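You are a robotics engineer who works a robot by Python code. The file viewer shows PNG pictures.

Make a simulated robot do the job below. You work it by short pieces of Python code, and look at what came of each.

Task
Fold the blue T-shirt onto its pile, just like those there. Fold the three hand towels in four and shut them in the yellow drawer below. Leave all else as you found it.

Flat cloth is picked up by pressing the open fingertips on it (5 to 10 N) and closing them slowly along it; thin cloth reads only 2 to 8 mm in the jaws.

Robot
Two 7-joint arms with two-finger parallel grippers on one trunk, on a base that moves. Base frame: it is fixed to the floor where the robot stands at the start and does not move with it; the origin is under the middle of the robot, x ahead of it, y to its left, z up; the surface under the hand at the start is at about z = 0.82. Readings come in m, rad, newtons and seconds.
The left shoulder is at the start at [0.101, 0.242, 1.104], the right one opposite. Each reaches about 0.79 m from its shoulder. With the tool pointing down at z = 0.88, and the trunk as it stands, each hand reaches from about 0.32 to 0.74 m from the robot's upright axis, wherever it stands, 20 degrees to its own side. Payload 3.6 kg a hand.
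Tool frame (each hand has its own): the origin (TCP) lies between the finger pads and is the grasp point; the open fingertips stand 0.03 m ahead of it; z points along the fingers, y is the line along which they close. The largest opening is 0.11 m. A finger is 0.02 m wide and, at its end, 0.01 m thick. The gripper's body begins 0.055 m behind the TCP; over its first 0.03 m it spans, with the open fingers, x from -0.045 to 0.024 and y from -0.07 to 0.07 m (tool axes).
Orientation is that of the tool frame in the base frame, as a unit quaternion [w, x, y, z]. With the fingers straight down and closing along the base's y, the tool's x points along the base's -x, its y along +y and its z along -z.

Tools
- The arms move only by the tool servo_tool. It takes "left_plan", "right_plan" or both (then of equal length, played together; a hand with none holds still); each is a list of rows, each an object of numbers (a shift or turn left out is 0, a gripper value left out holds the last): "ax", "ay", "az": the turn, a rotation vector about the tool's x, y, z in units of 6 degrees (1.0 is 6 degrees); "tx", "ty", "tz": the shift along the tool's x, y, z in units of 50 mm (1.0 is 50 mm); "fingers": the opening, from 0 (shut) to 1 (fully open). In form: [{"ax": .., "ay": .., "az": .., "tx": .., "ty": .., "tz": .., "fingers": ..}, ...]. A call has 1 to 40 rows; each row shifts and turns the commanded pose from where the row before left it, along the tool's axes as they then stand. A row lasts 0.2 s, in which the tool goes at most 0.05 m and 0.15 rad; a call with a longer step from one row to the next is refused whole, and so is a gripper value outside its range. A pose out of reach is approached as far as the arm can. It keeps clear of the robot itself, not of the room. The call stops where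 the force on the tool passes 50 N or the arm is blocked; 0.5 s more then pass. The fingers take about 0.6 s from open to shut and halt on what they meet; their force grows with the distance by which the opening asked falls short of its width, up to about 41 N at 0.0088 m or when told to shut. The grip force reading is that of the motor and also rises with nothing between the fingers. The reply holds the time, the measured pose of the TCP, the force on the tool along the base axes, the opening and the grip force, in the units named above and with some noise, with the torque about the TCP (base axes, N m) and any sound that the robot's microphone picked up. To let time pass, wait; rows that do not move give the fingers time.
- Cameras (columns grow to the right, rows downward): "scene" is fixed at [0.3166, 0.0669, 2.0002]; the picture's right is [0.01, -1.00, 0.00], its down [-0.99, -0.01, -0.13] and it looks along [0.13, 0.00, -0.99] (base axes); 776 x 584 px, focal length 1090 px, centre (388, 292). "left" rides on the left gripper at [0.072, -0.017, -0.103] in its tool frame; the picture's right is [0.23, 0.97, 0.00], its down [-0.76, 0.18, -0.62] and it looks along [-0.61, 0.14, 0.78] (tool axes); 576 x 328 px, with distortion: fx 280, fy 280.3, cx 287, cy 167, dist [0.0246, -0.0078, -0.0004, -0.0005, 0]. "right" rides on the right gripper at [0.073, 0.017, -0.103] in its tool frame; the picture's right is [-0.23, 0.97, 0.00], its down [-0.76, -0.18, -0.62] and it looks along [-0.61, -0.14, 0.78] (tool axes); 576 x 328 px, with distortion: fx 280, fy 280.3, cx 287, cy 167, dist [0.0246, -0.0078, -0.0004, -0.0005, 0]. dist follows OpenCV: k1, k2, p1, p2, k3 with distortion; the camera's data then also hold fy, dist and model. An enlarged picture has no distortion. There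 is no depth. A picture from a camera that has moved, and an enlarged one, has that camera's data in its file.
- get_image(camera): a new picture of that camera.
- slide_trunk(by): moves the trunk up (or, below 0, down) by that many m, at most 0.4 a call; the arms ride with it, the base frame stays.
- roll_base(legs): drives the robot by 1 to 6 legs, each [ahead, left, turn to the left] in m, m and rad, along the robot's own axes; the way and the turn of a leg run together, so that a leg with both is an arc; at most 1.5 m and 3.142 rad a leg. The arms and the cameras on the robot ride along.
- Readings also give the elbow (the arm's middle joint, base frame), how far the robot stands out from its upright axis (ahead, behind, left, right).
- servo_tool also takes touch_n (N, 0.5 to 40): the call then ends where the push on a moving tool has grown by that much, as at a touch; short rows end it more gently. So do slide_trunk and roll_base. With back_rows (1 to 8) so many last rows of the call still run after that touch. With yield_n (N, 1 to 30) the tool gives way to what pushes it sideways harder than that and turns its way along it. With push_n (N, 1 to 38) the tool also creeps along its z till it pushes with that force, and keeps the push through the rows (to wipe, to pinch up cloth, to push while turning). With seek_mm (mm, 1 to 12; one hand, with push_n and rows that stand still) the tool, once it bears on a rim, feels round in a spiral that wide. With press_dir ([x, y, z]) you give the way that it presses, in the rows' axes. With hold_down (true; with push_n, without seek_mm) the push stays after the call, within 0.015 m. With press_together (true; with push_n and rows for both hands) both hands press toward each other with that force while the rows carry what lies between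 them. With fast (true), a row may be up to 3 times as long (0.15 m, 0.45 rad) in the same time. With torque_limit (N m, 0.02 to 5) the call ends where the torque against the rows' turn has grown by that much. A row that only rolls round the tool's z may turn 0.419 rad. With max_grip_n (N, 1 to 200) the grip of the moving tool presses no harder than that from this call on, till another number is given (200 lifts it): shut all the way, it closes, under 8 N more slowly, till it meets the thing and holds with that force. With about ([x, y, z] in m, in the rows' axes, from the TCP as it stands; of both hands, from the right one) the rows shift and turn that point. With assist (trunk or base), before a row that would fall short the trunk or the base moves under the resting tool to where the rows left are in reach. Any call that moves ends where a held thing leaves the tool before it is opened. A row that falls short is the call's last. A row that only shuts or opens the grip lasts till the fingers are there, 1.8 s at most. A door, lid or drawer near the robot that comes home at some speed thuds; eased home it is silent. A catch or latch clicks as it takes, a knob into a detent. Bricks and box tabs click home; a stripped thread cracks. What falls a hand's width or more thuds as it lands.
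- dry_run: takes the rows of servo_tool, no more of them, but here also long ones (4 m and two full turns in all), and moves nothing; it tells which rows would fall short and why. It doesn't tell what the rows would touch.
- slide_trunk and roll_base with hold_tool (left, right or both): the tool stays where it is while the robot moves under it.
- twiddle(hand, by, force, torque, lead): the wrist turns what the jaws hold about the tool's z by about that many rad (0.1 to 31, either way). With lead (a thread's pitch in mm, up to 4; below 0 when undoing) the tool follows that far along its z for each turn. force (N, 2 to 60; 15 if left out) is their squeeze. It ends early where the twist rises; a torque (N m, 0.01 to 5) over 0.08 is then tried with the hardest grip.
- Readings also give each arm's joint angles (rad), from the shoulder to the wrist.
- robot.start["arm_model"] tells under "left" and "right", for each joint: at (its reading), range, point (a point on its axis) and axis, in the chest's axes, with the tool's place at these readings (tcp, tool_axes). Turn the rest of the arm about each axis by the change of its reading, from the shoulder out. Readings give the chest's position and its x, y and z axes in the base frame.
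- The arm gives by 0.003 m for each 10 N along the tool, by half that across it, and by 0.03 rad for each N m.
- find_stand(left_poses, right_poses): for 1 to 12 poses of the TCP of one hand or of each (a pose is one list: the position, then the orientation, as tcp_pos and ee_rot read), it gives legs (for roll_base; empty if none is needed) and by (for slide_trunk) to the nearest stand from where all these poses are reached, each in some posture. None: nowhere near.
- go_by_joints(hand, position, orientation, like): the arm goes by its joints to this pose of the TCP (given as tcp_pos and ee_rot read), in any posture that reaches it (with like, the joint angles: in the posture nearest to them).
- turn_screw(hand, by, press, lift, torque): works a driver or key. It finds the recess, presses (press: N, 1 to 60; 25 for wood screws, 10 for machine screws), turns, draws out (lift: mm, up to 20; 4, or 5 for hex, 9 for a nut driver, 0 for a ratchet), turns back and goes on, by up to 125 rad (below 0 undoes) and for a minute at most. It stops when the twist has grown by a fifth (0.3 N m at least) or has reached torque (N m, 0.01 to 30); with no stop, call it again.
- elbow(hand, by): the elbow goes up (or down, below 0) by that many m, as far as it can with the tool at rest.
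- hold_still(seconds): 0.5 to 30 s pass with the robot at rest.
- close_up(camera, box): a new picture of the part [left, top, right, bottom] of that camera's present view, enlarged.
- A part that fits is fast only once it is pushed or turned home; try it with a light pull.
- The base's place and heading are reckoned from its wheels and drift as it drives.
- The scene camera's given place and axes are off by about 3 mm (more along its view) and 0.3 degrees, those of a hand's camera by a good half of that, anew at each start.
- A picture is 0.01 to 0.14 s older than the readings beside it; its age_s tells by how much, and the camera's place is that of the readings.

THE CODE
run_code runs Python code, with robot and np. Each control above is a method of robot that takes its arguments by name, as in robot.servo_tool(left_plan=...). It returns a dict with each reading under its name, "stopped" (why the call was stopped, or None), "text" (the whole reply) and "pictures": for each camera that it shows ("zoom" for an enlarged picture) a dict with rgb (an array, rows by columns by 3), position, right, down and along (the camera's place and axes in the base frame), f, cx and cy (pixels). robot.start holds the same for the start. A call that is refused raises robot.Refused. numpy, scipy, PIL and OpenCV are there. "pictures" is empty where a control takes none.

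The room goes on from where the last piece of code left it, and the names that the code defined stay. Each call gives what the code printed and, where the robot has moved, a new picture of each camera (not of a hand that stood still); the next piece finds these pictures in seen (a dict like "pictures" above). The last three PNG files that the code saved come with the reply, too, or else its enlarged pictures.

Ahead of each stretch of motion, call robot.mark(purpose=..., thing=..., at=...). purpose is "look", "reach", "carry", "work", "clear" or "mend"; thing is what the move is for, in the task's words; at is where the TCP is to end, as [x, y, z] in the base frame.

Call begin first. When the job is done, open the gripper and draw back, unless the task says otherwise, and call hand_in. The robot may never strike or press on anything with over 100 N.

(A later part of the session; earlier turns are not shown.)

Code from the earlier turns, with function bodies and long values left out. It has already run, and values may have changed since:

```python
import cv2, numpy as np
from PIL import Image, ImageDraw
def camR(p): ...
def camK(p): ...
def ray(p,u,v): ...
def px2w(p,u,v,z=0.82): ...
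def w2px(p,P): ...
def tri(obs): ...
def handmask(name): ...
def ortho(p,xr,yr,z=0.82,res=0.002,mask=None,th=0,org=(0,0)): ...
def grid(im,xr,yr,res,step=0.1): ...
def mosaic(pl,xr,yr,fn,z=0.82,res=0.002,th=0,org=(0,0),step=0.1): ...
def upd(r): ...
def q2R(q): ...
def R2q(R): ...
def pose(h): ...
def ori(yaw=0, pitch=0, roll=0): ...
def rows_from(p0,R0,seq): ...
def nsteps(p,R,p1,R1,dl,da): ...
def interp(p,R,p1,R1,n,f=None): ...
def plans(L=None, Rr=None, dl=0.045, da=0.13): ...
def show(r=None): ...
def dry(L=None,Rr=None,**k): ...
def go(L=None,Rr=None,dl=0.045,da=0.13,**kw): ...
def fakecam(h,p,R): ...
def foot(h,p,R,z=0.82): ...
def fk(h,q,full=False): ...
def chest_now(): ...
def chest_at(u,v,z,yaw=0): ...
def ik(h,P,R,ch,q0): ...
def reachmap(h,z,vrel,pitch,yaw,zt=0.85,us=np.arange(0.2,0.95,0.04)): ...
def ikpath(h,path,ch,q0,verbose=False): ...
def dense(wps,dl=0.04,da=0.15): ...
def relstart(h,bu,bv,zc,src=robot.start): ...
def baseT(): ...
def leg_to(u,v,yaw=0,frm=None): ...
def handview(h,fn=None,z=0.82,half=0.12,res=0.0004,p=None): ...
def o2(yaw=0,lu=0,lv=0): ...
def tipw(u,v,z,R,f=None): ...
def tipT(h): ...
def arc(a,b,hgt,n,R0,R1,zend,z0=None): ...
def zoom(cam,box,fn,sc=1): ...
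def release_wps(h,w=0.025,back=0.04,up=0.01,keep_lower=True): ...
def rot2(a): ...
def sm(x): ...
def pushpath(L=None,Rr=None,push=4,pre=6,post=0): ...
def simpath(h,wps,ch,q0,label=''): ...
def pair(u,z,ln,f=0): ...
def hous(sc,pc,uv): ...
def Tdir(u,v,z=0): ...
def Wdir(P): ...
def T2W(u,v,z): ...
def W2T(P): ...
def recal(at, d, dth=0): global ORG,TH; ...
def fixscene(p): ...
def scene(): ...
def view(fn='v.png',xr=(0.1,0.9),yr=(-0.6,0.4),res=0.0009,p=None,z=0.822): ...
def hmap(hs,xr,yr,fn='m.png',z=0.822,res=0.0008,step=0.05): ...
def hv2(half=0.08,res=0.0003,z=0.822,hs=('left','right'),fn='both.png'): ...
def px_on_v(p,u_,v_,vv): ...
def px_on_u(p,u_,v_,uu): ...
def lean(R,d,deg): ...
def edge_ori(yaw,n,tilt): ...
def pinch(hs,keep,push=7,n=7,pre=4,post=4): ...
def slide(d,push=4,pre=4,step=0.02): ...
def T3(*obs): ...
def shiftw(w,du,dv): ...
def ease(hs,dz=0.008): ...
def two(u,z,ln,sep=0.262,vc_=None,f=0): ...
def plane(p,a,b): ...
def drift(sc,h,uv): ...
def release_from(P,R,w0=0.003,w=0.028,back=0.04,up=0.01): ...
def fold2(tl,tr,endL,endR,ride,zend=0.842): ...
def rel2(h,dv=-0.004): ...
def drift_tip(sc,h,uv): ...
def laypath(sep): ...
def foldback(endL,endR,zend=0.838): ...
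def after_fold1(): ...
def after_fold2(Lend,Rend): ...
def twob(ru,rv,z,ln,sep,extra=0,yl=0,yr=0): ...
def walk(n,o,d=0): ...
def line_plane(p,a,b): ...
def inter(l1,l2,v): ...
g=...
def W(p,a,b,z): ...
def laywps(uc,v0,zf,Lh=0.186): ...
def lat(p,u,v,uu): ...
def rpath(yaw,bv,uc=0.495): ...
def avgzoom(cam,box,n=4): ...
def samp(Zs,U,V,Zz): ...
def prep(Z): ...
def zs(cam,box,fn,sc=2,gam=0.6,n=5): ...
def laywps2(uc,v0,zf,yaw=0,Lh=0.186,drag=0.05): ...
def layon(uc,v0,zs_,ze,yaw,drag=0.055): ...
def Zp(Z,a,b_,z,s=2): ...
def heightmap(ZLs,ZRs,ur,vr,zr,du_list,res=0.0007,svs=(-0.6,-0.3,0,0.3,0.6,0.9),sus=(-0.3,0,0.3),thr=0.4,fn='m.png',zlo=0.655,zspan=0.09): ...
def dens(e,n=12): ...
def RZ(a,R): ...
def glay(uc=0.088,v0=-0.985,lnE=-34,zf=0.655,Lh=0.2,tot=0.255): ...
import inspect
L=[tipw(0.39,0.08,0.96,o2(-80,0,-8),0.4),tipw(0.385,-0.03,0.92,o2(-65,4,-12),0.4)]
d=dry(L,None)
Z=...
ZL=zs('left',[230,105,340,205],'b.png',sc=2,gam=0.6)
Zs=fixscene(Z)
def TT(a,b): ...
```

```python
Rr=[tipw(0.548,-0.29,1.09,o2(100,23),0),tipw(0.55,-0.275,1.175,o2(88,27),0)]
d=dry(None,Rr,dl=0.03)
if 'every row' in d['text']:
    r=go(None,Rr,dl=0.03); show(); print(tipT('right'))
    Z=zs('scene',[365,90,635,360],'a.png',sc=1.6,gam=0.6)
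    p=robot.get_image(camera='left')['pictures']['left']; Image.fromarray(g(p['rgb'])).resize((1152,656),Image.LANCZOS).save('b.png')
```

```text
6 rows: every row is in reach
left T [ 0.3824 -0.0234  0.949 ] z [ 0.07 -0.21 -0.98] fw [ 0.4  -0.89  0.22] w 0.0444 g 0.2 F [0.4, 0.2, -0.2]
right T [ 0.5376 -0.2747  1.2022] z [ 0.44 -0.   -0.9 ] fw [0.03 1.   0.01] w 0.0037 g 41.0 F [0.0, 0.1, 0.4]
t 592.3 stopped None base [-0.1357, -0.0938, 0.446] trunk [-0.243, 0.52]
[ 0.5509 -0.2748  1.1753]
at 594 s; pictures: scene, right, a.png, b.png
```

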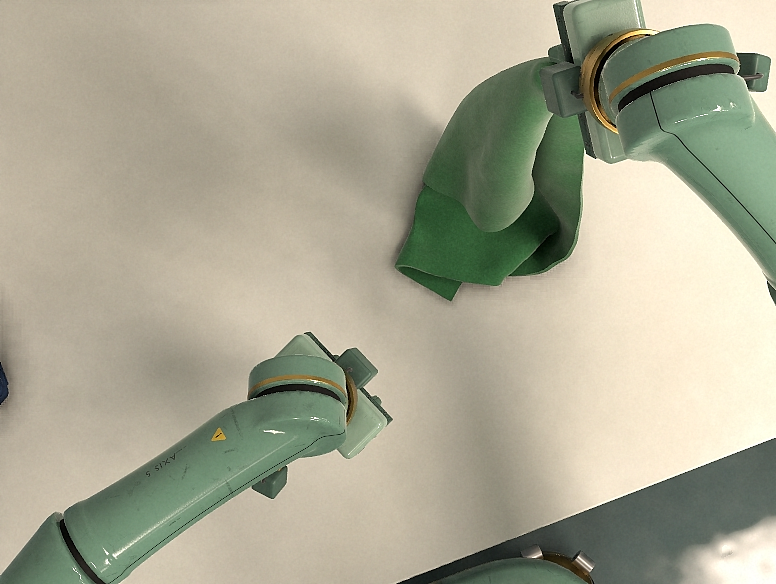

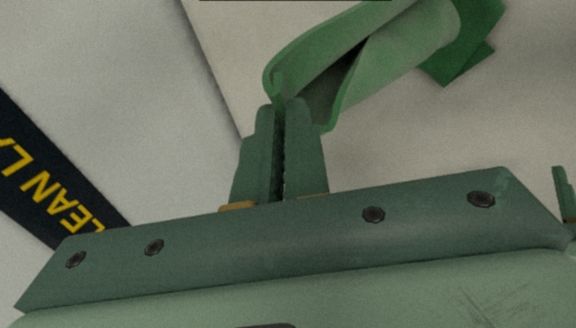

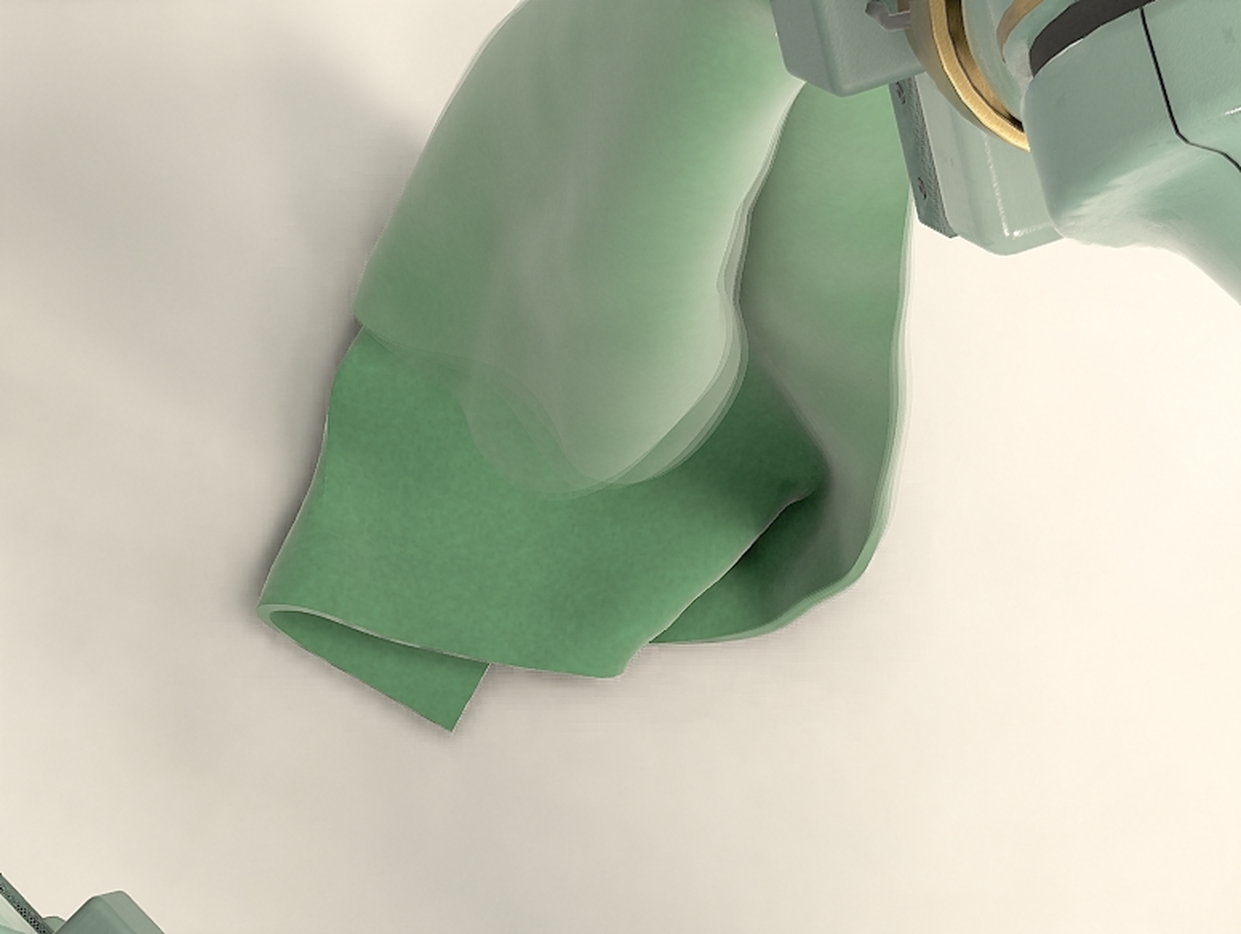

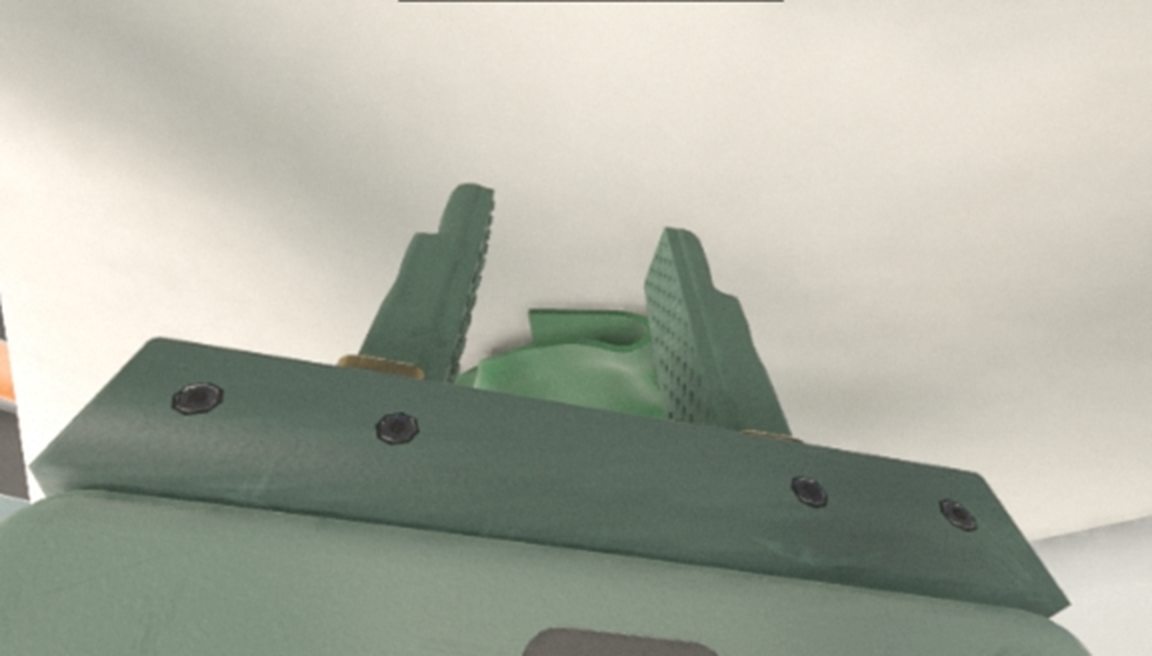

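```python
Z=zs('scene',[385,40,635,310],'a.png',sc=1.6,gam=0.6,n=2)
ZR=zs('right',[250,0,520,150],'b.png',sc=2,gam=0.6,n=2)
```

```text
at 595 s; pictures: a.png, b.png
```

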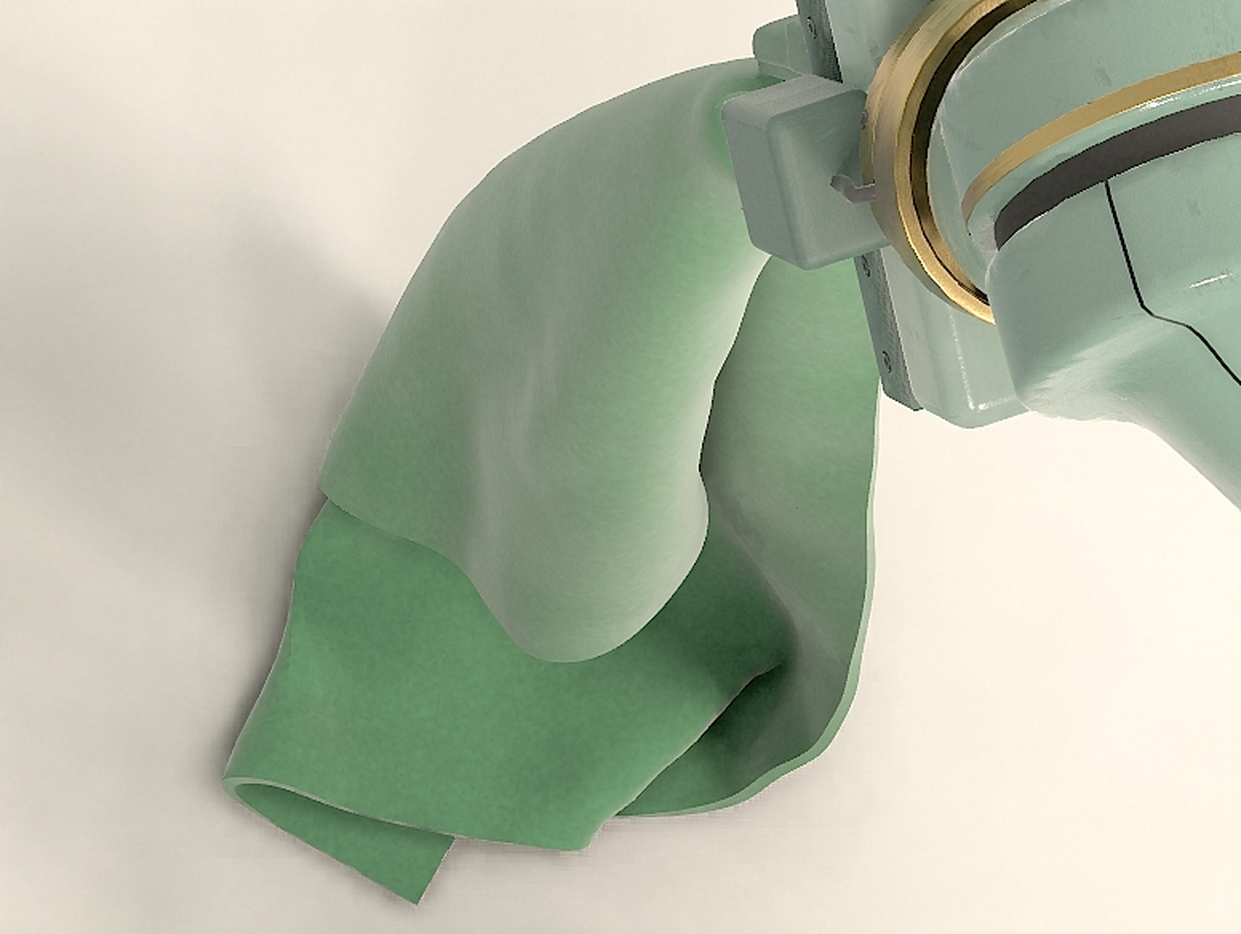

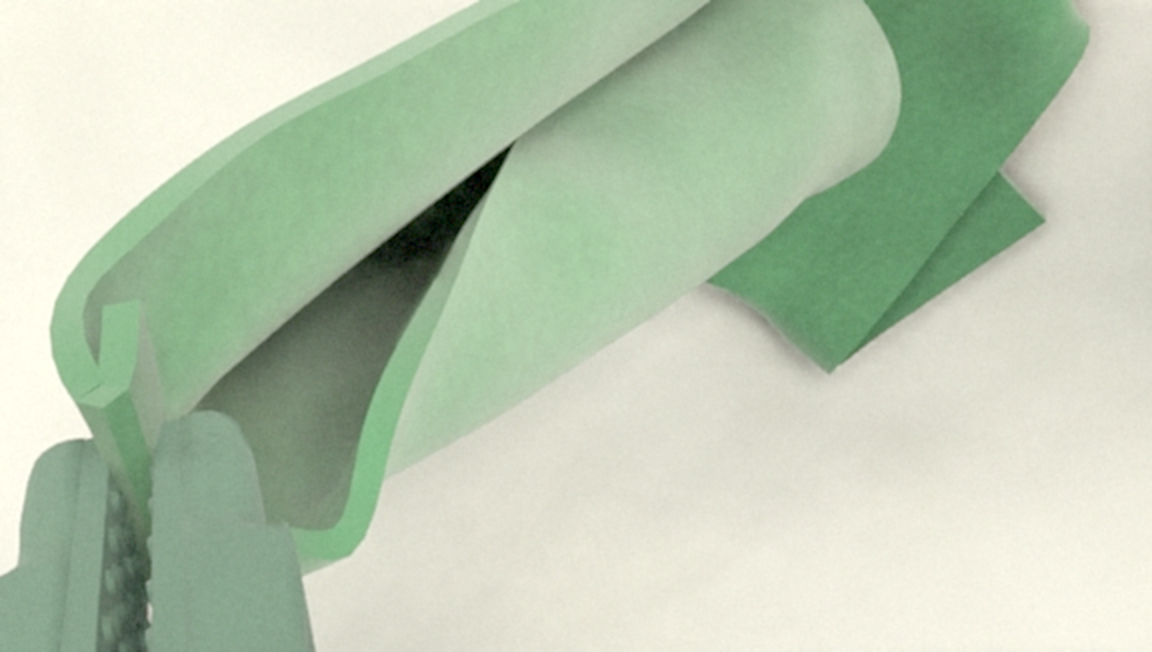

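```python
Rr=[tipw(0.51,-0.245,1.20,o2(72,24),0),tipw(0.465,-0.17,1.21,o2(45,20,4),0),tipw(0.44,-0.06,1.19,o2(10,16,8),0)]
L=[tipw(0.41,0.04,0.925,o2(-78,2,-25),0.45),tipw(0.44,0.10,0.925,o2(-88,0,-42),0.5),tipw(0.46,0.12,0.925,o2(-90,0,-55),0.5)]
d=dry(L,Rr,dl=0.025)
if 'every row' in d['text']:
    r=go(L,Rr,dl=0.025); show(); print(tipT('right'))
    import time; time.sleep(2)
    Z=zs('scene',[200,90,560,400],'a.png',sc=1.6,gam=0.6,n=1)
    p=robot.get_image(camera='left')['pictures']['left']; Image.fromarray(g(p['rgb'])).resize((1152,656),Image.LANCZOS).save('b.png')
```

```text
13 rows: every row is in reach
left T [0.4601 0.1443 0.9419] z [ 0.01 -0.82 -0.58] fw [ 0.01 -0.58  0.82] w 0.0545 g 0.1 F [0.7, -0.3, 0.0]
right T [ 0.4324 -0.0642  1.2184] z [ 0.28  0.14 -0.95] fw [0.94 0.17 0.3 ] w 0.0037 g 40.5 F [0.6, -0.3, 0.1]
t 597.6 stopped None base [-0.1357, -0.0938, 0.446] trunk [-0.243, 0.52]
[ 0.4408 -0.06    1.1899]
at 600 s; pictures: scene, right, left, a.png, b.png
```

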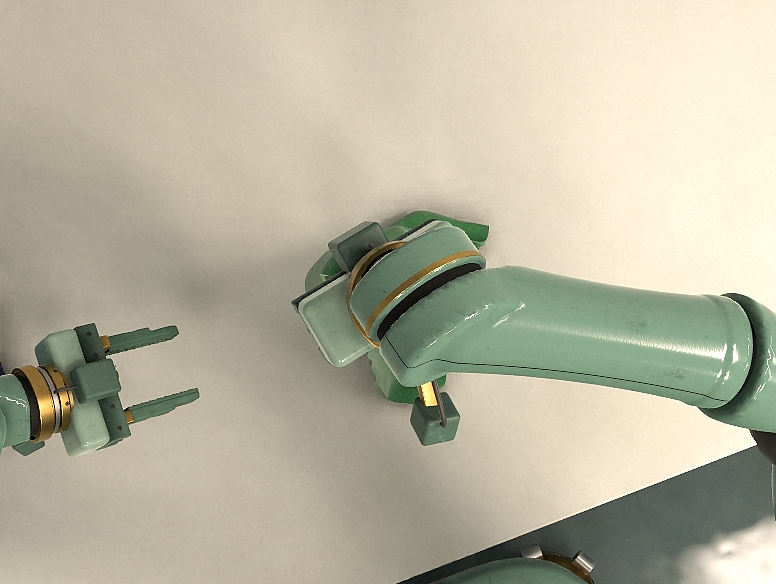

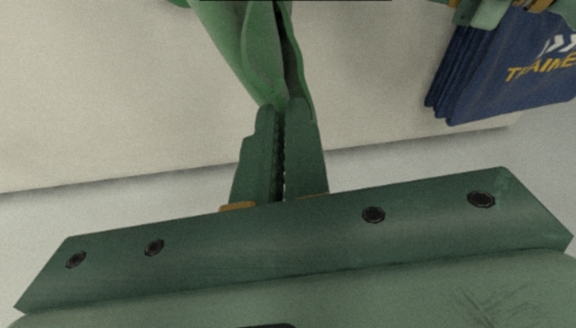

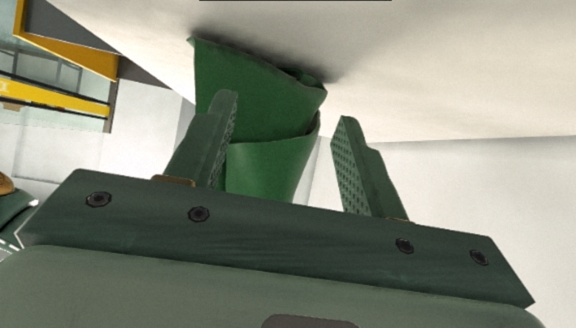

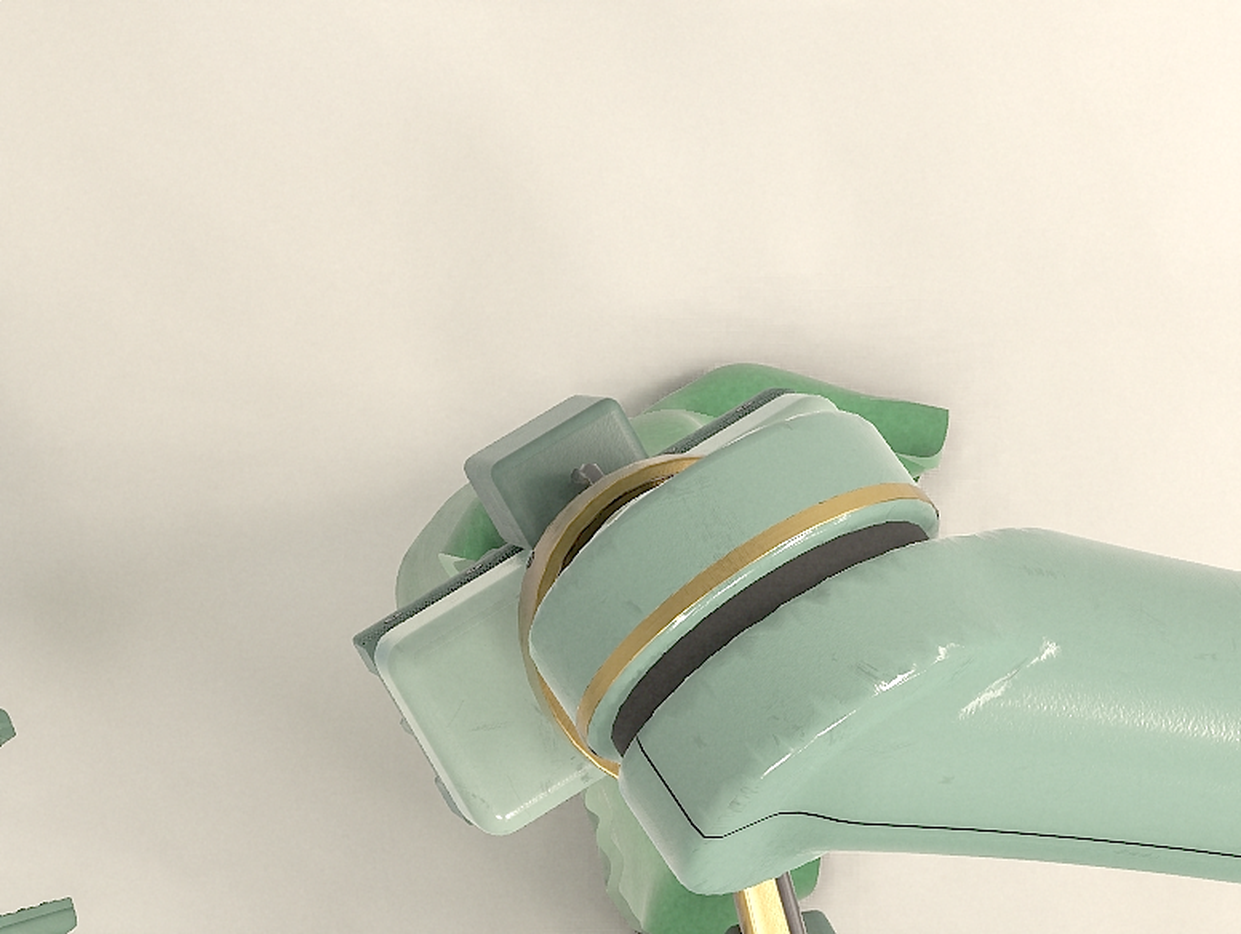

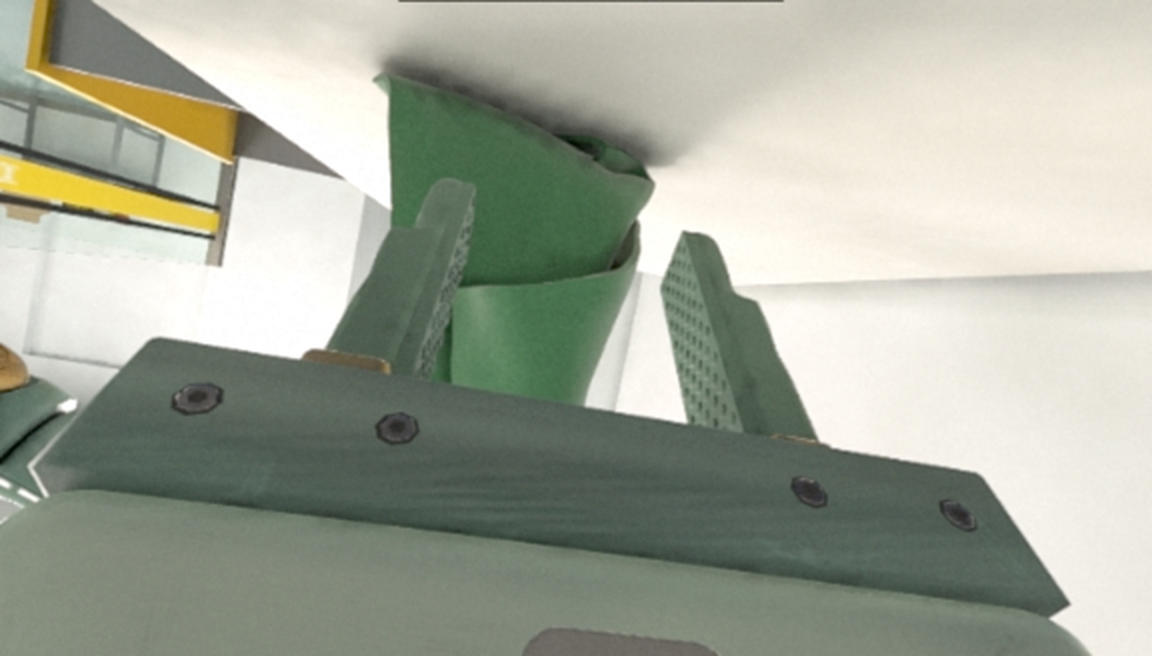

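```python
ZL=zs('left',[180,20,350,210],'b.png',sc=2,gam=0.55,n=2)
im=Image.open('b.png').rotate(180); im.save('b2.png')
ZR=zs('right',[160,0,360,130],'a.png',sc=2,gam=0.6,n=2)
```

```text
at 600 s; pictures: b.png, b2.png, a.png
```

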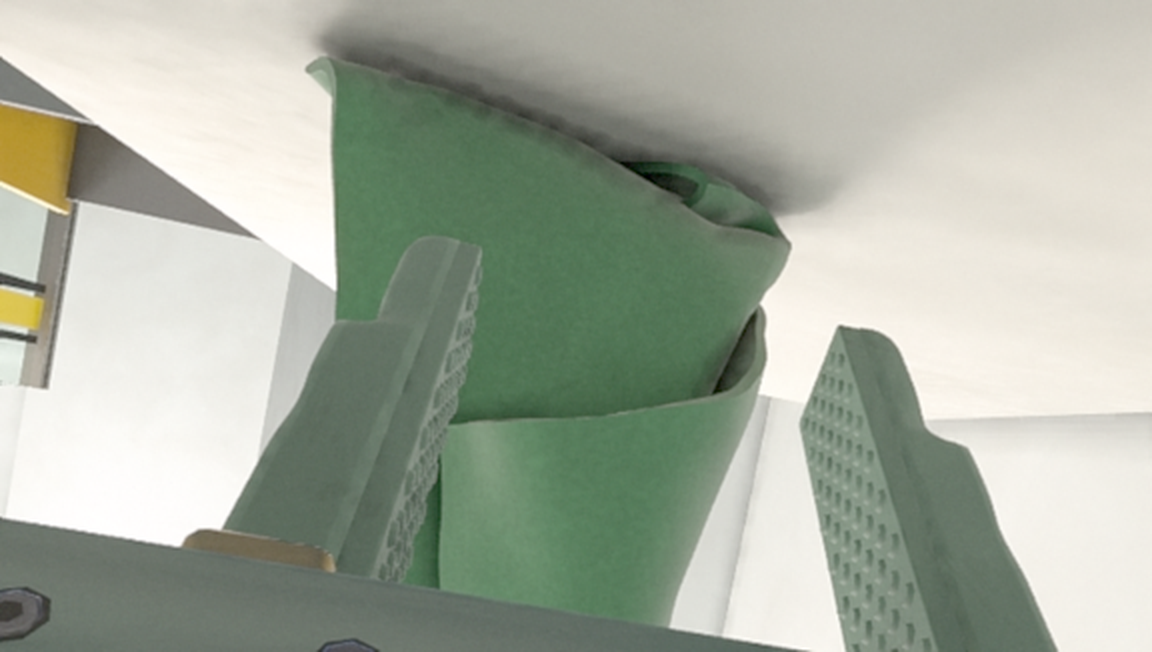

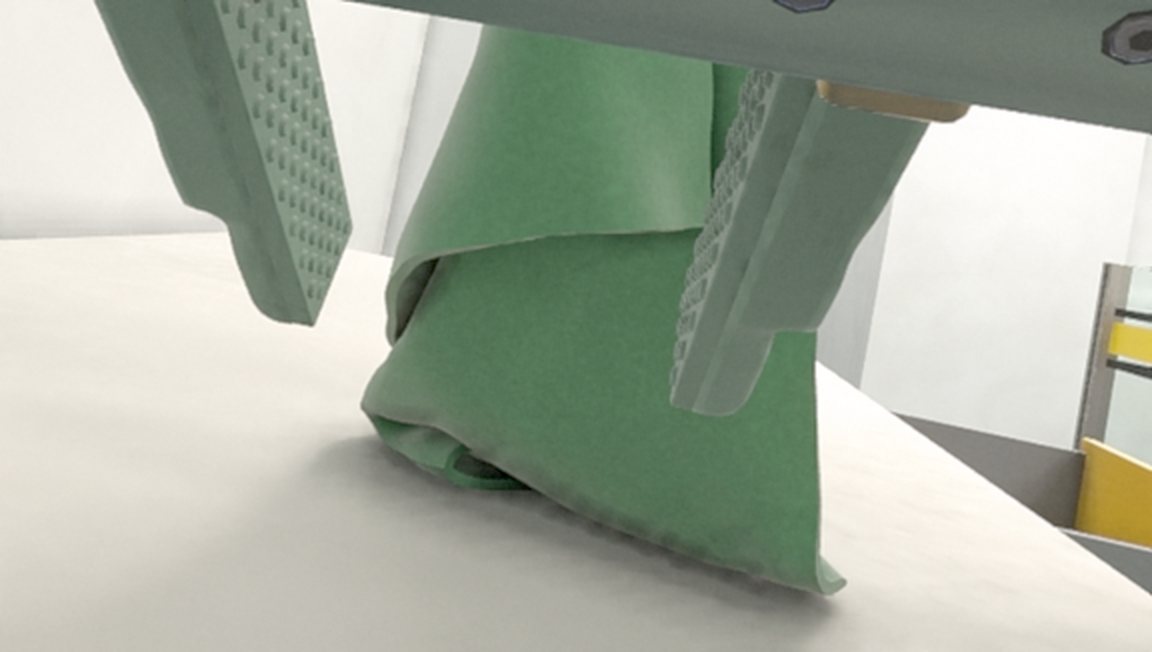

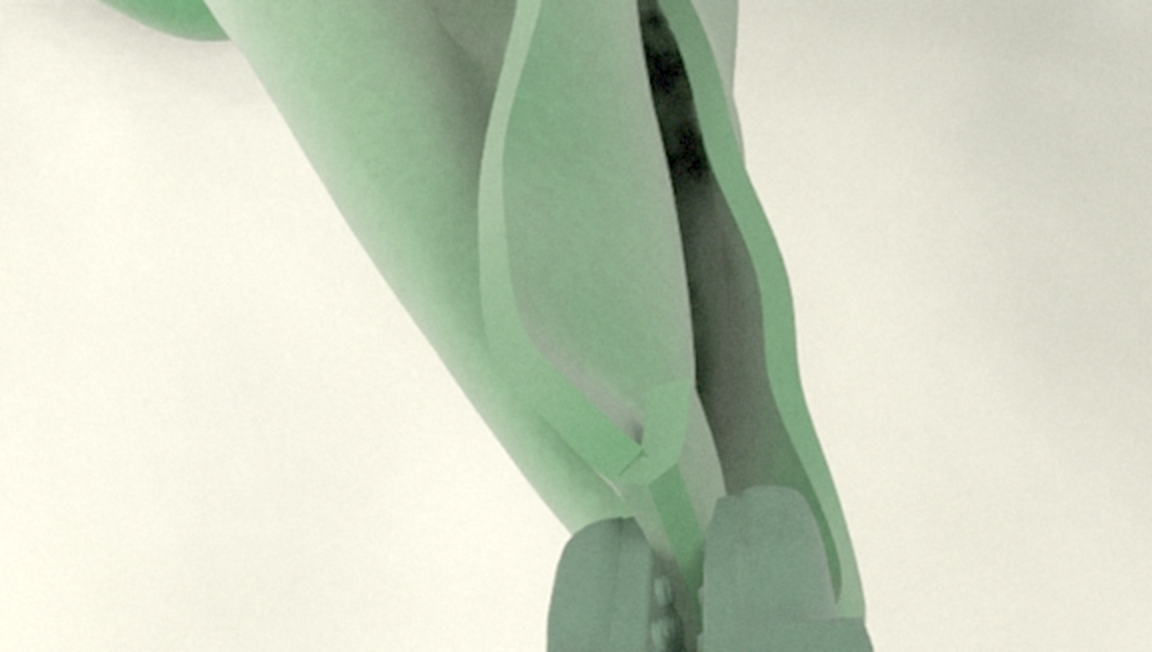

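```python
for lu in(14,20,26):
    Rr=[tipw(0.435,-0.055,1.215,o2(-30,lu,6),0),tipw(0.43,-0.045,1.225,o2(-72,lu,6),0)]
    d=dry(None,Rr,dl=0.025,da=0.11)
    if 'every row' in d['text']: break
if 'every row' in d['text']:
    r=go(None,Rr,dl=0.025,da=0.11); show(); print(tipT('right'))
    time.sleep(2)
    Z=zs('scene',[200,130,560,440],'a.png',sc=1.4,gam=0.6,n=1)
    ZL=zs('left',[130,20,420,220],'b.png',sc=2,gam=0.55,n=1); Image.open('b.png').rotate(180).save('b.png')
```

```text
14 rows: every row is in reach
left T [0.4598 0.1444 0.9419] z [ 0.01 -0.82 -0.58] fw [ 0.01 -0.58  0.82] w 0.0545 g 0.0 F [0.7, 0.0, -0.2]
right T [ 0.4228 -0.0485  1.2534] z [ 0.24  0.1  -0.97] fw [ 0.32 -0.95 -0.02] w 0.0035 g 41.0 F [0.0, -0.7, 0.5]
t 603.1 stopped None base [-0.1357, -0.0938, 0.446] trunk [-0.243, 0.52]
[ 0.4299 -0.0454  1.2244]
at 604 s; pictures: scene, right, a.png, b.png
```

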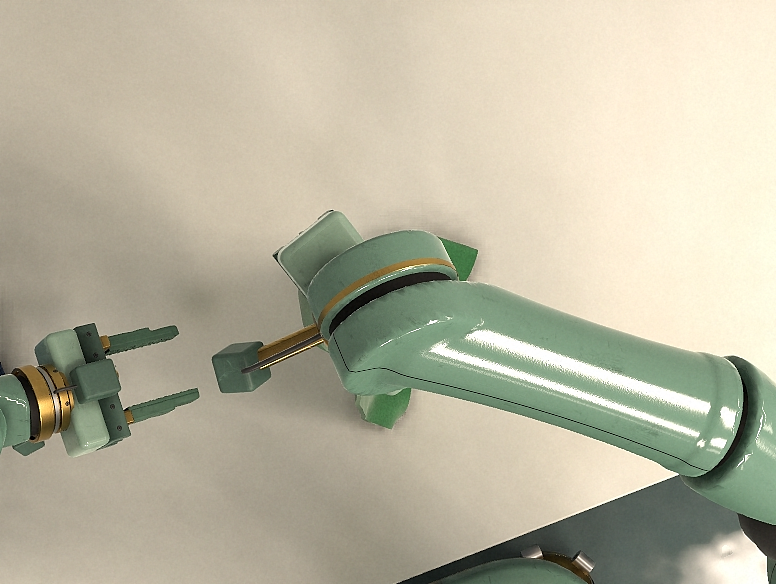

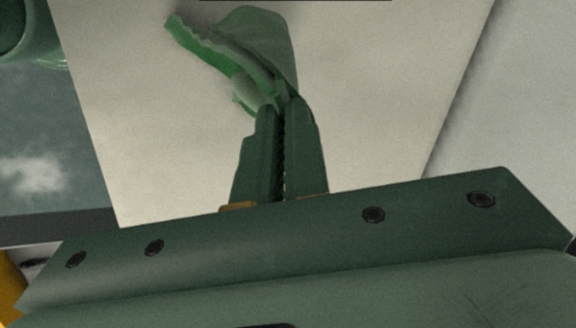

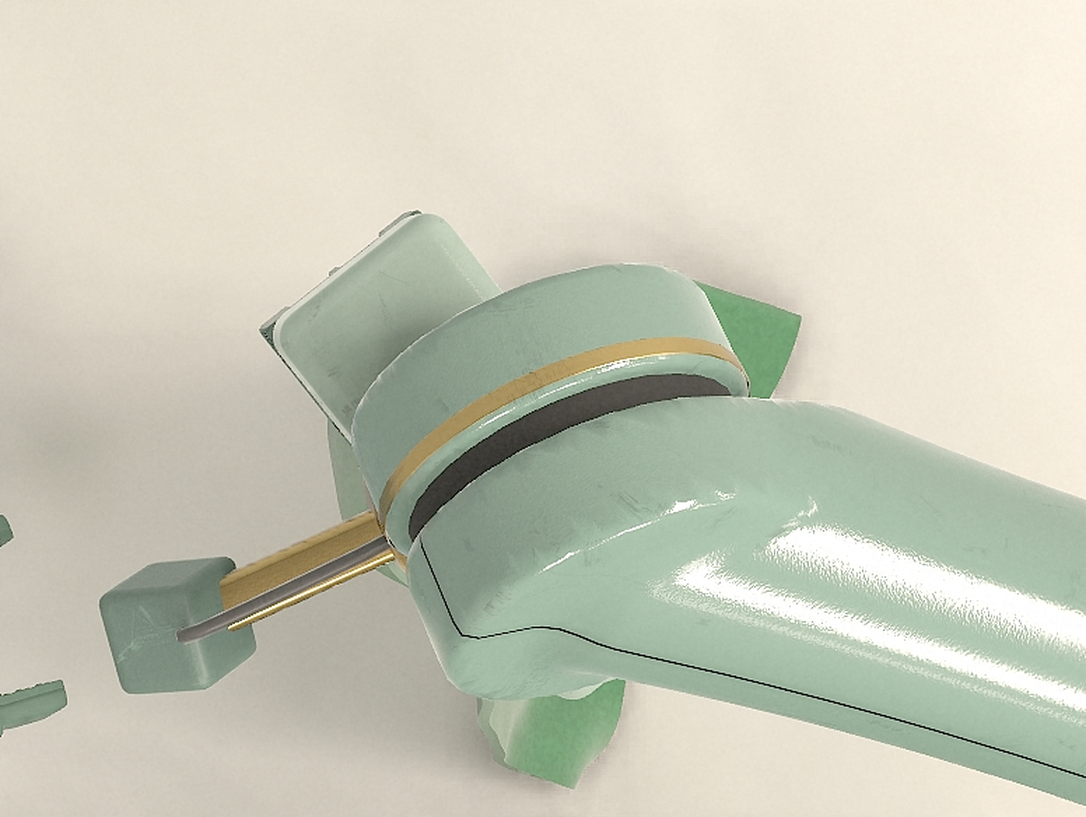

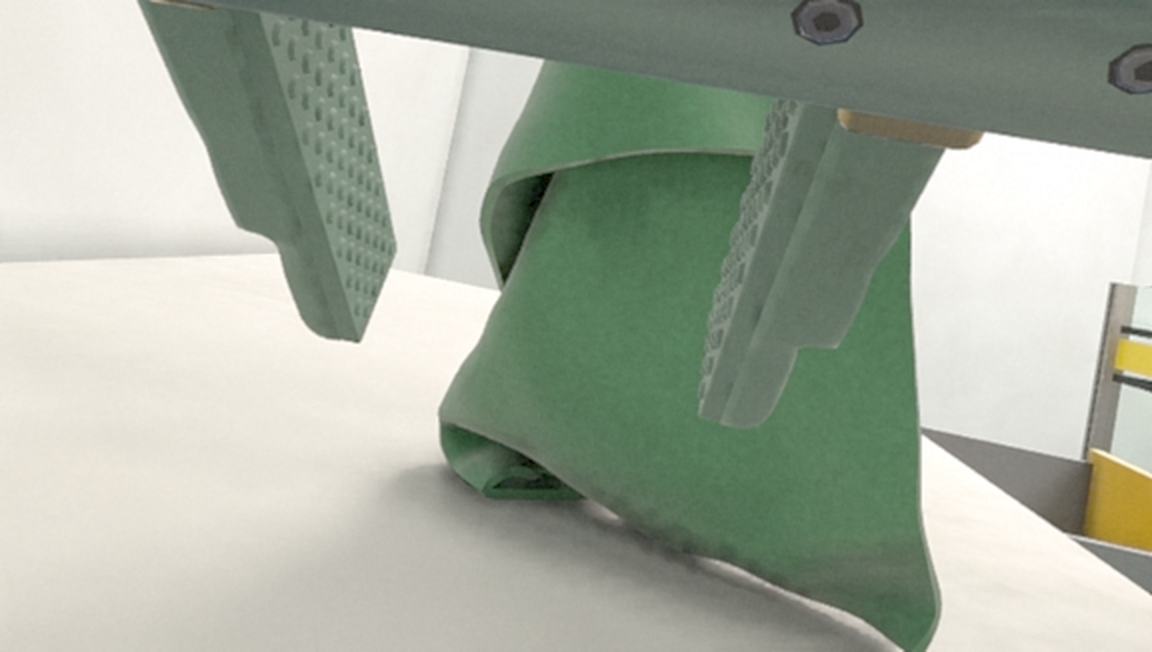

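```python
ZR=zs('right',[150,0,340,125],'a.png',sc=2,gam=0.6,n=3)
ZL=zs('left',[150,100,340,215],'b.png',sc=2,gam=0.55,n=3)
```

```text
at 604 s; pictures: a.png, b.png
```

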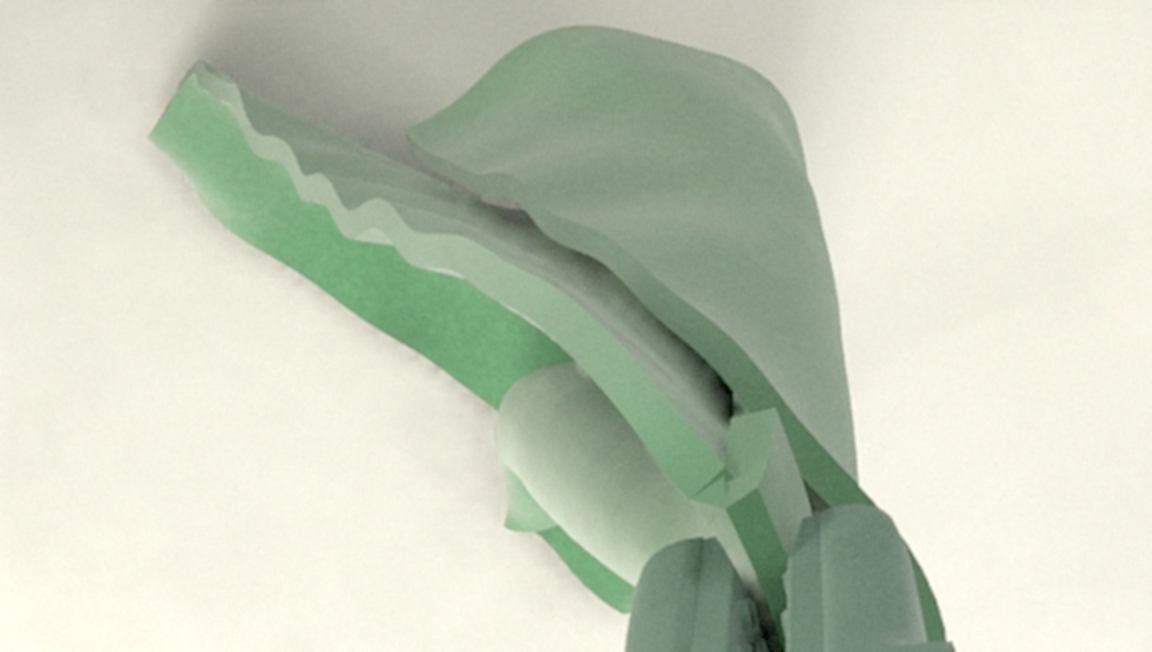

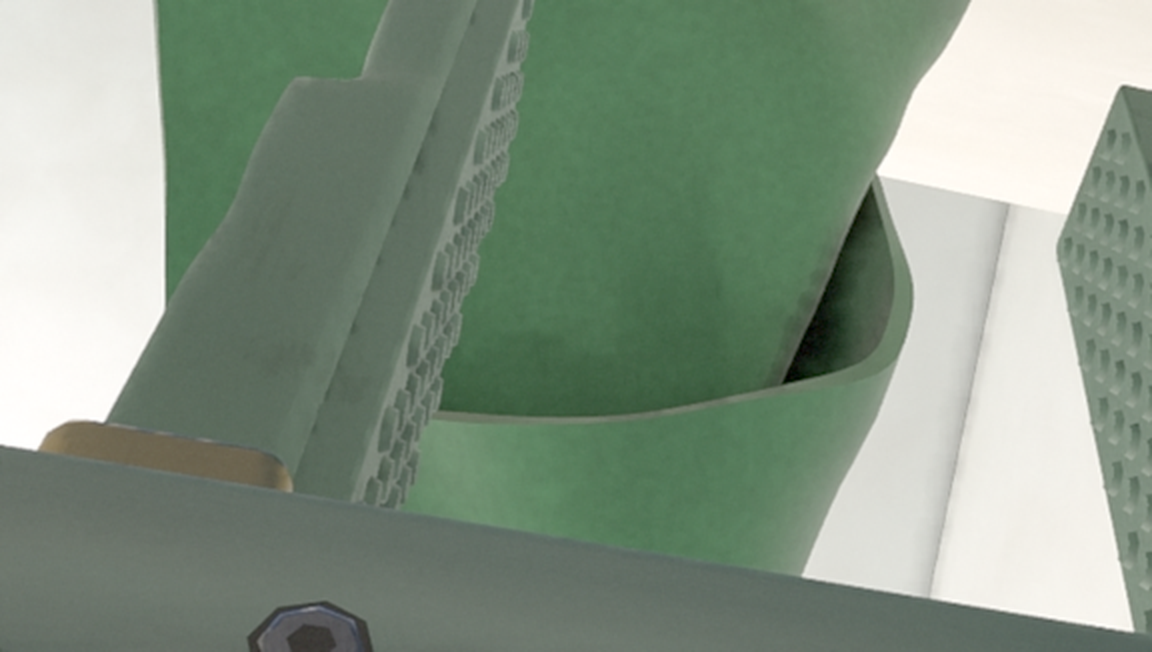

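```python
G=T2W(*tipT('right'))
def onsph(Z,a,b,r):
    o=np.array(Z['position']); d=ray(Z,a/2,b/2); oc=o-G; B=oc@d; t=-B+np.sqrt(B*B-(oc@oc-r*r)); return W2T(o+t*d).round(3)
print('A',onsph(ZR,410,132,0.278))
for a,b_,r_ in[(470,90,0.279),(530,38,0.281),(590,27,0.283),(700,50,0.287),(770,80,0.291)]: print('bottom edge',onsph(ZR,a,b_,r_),Zp(ZR,a,b_,0.945))
for a,b_,r_ in[(490,180,0.22),(550,228,0.17),(640,290,0.11)]: print('short edge',onsph(ZR,a,b_,r_))
print('long flap',Zp(ZR,200,65,0.83),onsph(ZR,255,135,0.33),onsph(ZR,310,190,0.28),onsph(ZR,380,220,0.22),Zp(ZR,152,135,0.823))
print('bottom of inner',Zp(ZR,300,115,0.83),Zp(ZR,400,155,0.83),Zp(ZR,500,200,0.835))
for a,b_ in[(440,412),(600,415),(750,395),(880,360)]:
    o=np.array(ZL['position']); d=ray(ZL,a/2,b_/2); print([W2T(o+d*t).round(3) for t in(0.22,0.25,0.28)])
```

```text
A [ 0.402 -0.035  0.948]
bottom edge [ 0.417 -0.025  0.946] [ 0.417 -0.025  0.945]
bottom edge [ 0.432 -0.013  0.945] [ 0.432 -0.013  0.945]
bottom edge [ 0.446 -0.009  0.944] [ 0.446 -0.009  0.945]
bottom edge [ 0.474 -0.013  0.943] [ 0.474 -0.013  0.945]
bottom edge [ 0.493 -0.018  0.942] [ 0.492 -0.018  0.945]
short edge [ 0.417 -0.036  1.005]
short edge [ 0.424 -0.037  1.055]
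short edge [ 0.432 -0.035  1.115]
long flap [ 0.346 -0.034  0.83 ] [ 0.363 -0.043  0.901] [ 0.378 -0.049  0.949] [ 0.393 -0.045  1.007] [ 0.329 -0.055  0.823]
bottom of inner [ 0.373 -0.046  0.83 ] [ 0.402 -0.056  0.83 ] [ 0.432 -0.067  0.835]
[array([0.426, 0.053, 0.965]), array([0.424, 0.023, 0.968]), array([ 0.422, -0.007,  0.971])]
[array([0.447, 0.052, 0.962]), array([0.448, 0.022, 0.964]), array([ 0.448, -0.008,  0.967])]
[array([0.467, 0.053, 0.955]), array([0.47 , 0.023, 0.957]), array([ 0.473, -0.007,  0.959])]
[array([0.483, 0.055, 0.947]), array([0.489, 0.026, 0.948]), array([ 0.494, -0.004,  0.949])]
at 604 s; pictures: none, as the robot has not moved
```

```python
def lvl(az,pitch): return RZ(az+90,o2(-90,0,-pitch))
for az,pt_ in[(-10,82),(-20,82),(-30,82),(-20,72),(-35,75)]:
    Rg=lvl(az,pt_); dz=np.array([np.cos(np.radians(az)),np.sin(np.radians(az))])
    end=np.array([0.432,-0.028]); pre_=end-dz*0.10
    L=[tipw(0.40,0.10,0.95,lvl(-65,66),0.5),tipw(pre_[0],pre_[1]+0.02,0.975,Rg,0.5),tipw(end[0],end[1],0.968,Rg,0.5)]
    print(az,pt_,end=' '); d=dry(L,None)
```

```text
-10 82 15 rows: left hand would fall short: row 9, 10, 11, 12 (row 9: joint 4 at its end (1 is at the shoulder); short by 0.008 m and 0.052 rad; another posture of the arm reaches the last pose; with assist the robot looks for a place from which the rows are in reach)
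-20 82 14 rows: left hand would fall short: row 9, 10, 11 (row 9: joint 4 at its end (1 is at the shoulder); short by 0.007 m and 0.052 rad; another posture of the arm reaches the last pose; with assist the robot looks for a place from which the rows are in reach)
-30 82 13 rows: left hand would fall short: row 9, 10 (row 9: joint 4 at its end (1 is at the shoulder); short by 0.004 m and 0.017 rad; another posture of the arm reaches the last pose; with assist the robot looks for a place from which the rows are in reach)
-20 72 14 rows: left hand would fall short: row 9, 10, 11 (row 9: joint 4 at its end (1 is at the shoulder); short by 0.011 m and 0.07 rad; another posture of the arm reaches the last pose; with assist the robot looks for a place from which the rows are in reach)
-35 75 12 rows: left hand would fall short: row 9 (row 9: joint 4 at its end (1 is at the shoulder); short by 0.013 m and 0.07 rad; another posture of the arm reaches the last pose; with assist the robot looks for a place from which the rows are in reach)
at 604 s; pictures: scene
```

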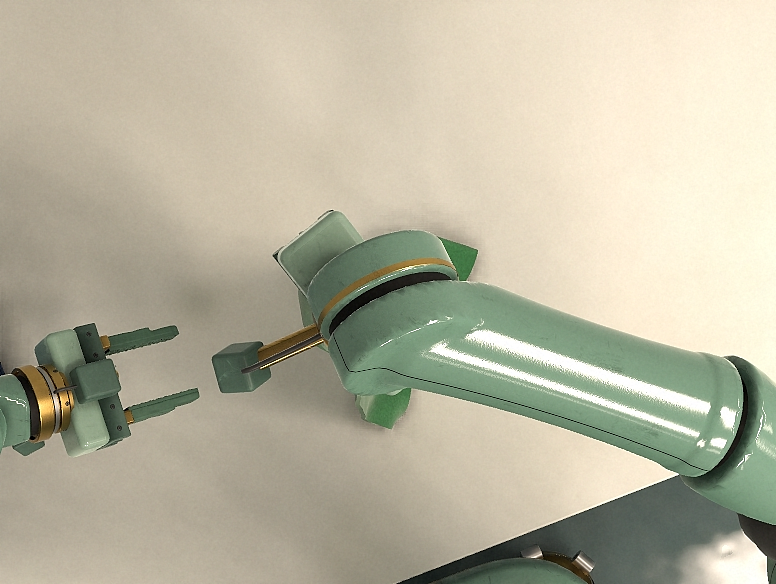

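```python
def rf(u,v,z,R,w):  # waypoint by the inner face of the right-hand-side fingertip
    y=R.apply([0,1,0]); y=y if y@Tdir(0,1)>0 else -y
    P=T2W(u,v,z)+y*w/2-R.apply([0,0,0.03]); return (P,R,w/0.11)
w=0.056
for az in(-12,-18,-25):
    Rg=lvl(az,80)
    L=[tipw(0.42,0.09,0.95,lvl(-62,66),0.5),rf(0.395,0.012,0.968,lvl(az-15,77),w),rf(0.392,-0.026,0.969,Rg,w)]
    L2=[rf(0.396,-0.046,0.969,Rg,w),rf(0.428,-0.047,0.966,Rg,w)]
    d=dry(L+L2,None,dl=0.03)
    if 'every row' in d['text']: print(az); break
if 'every row' in d['text']:
    r=go(L,None,dl=0.03); show()
    ZR=zs('right',[110,0,340,145],'a.png',sc=2,gam=0.6,n=2)
    p=robot.get_image(camera='left')['pictures']['left']; Image.fromarray(g(p['rgb'])).resize((1152,656),Image.LANCZOS).rotate(180).save('b.png')
```

```text
15 rows: every row is in reach
-12
left T [0.3682 0.0087 0.9741] z [ 0.96 -0.21 -0.17] fw [ 0.17 -0.03  0.98] w 0.0545 g 0.0 F [1.3, 0.9, -0.6]
right T [ 0.423  -0.0483  1.2537] z [ 0.24  0.1  -0.97] fw [ 0.32 -0.95 -0.02] w 0.0035 g 41.4 F [0.4, -0.2, 0.0]
t 606.8 stopped None base [-0.1357, -0.0938, 0.446] trunk [-0.243, 0.52]
at 607 s; pictures: scene, left, a.png, b.png
```

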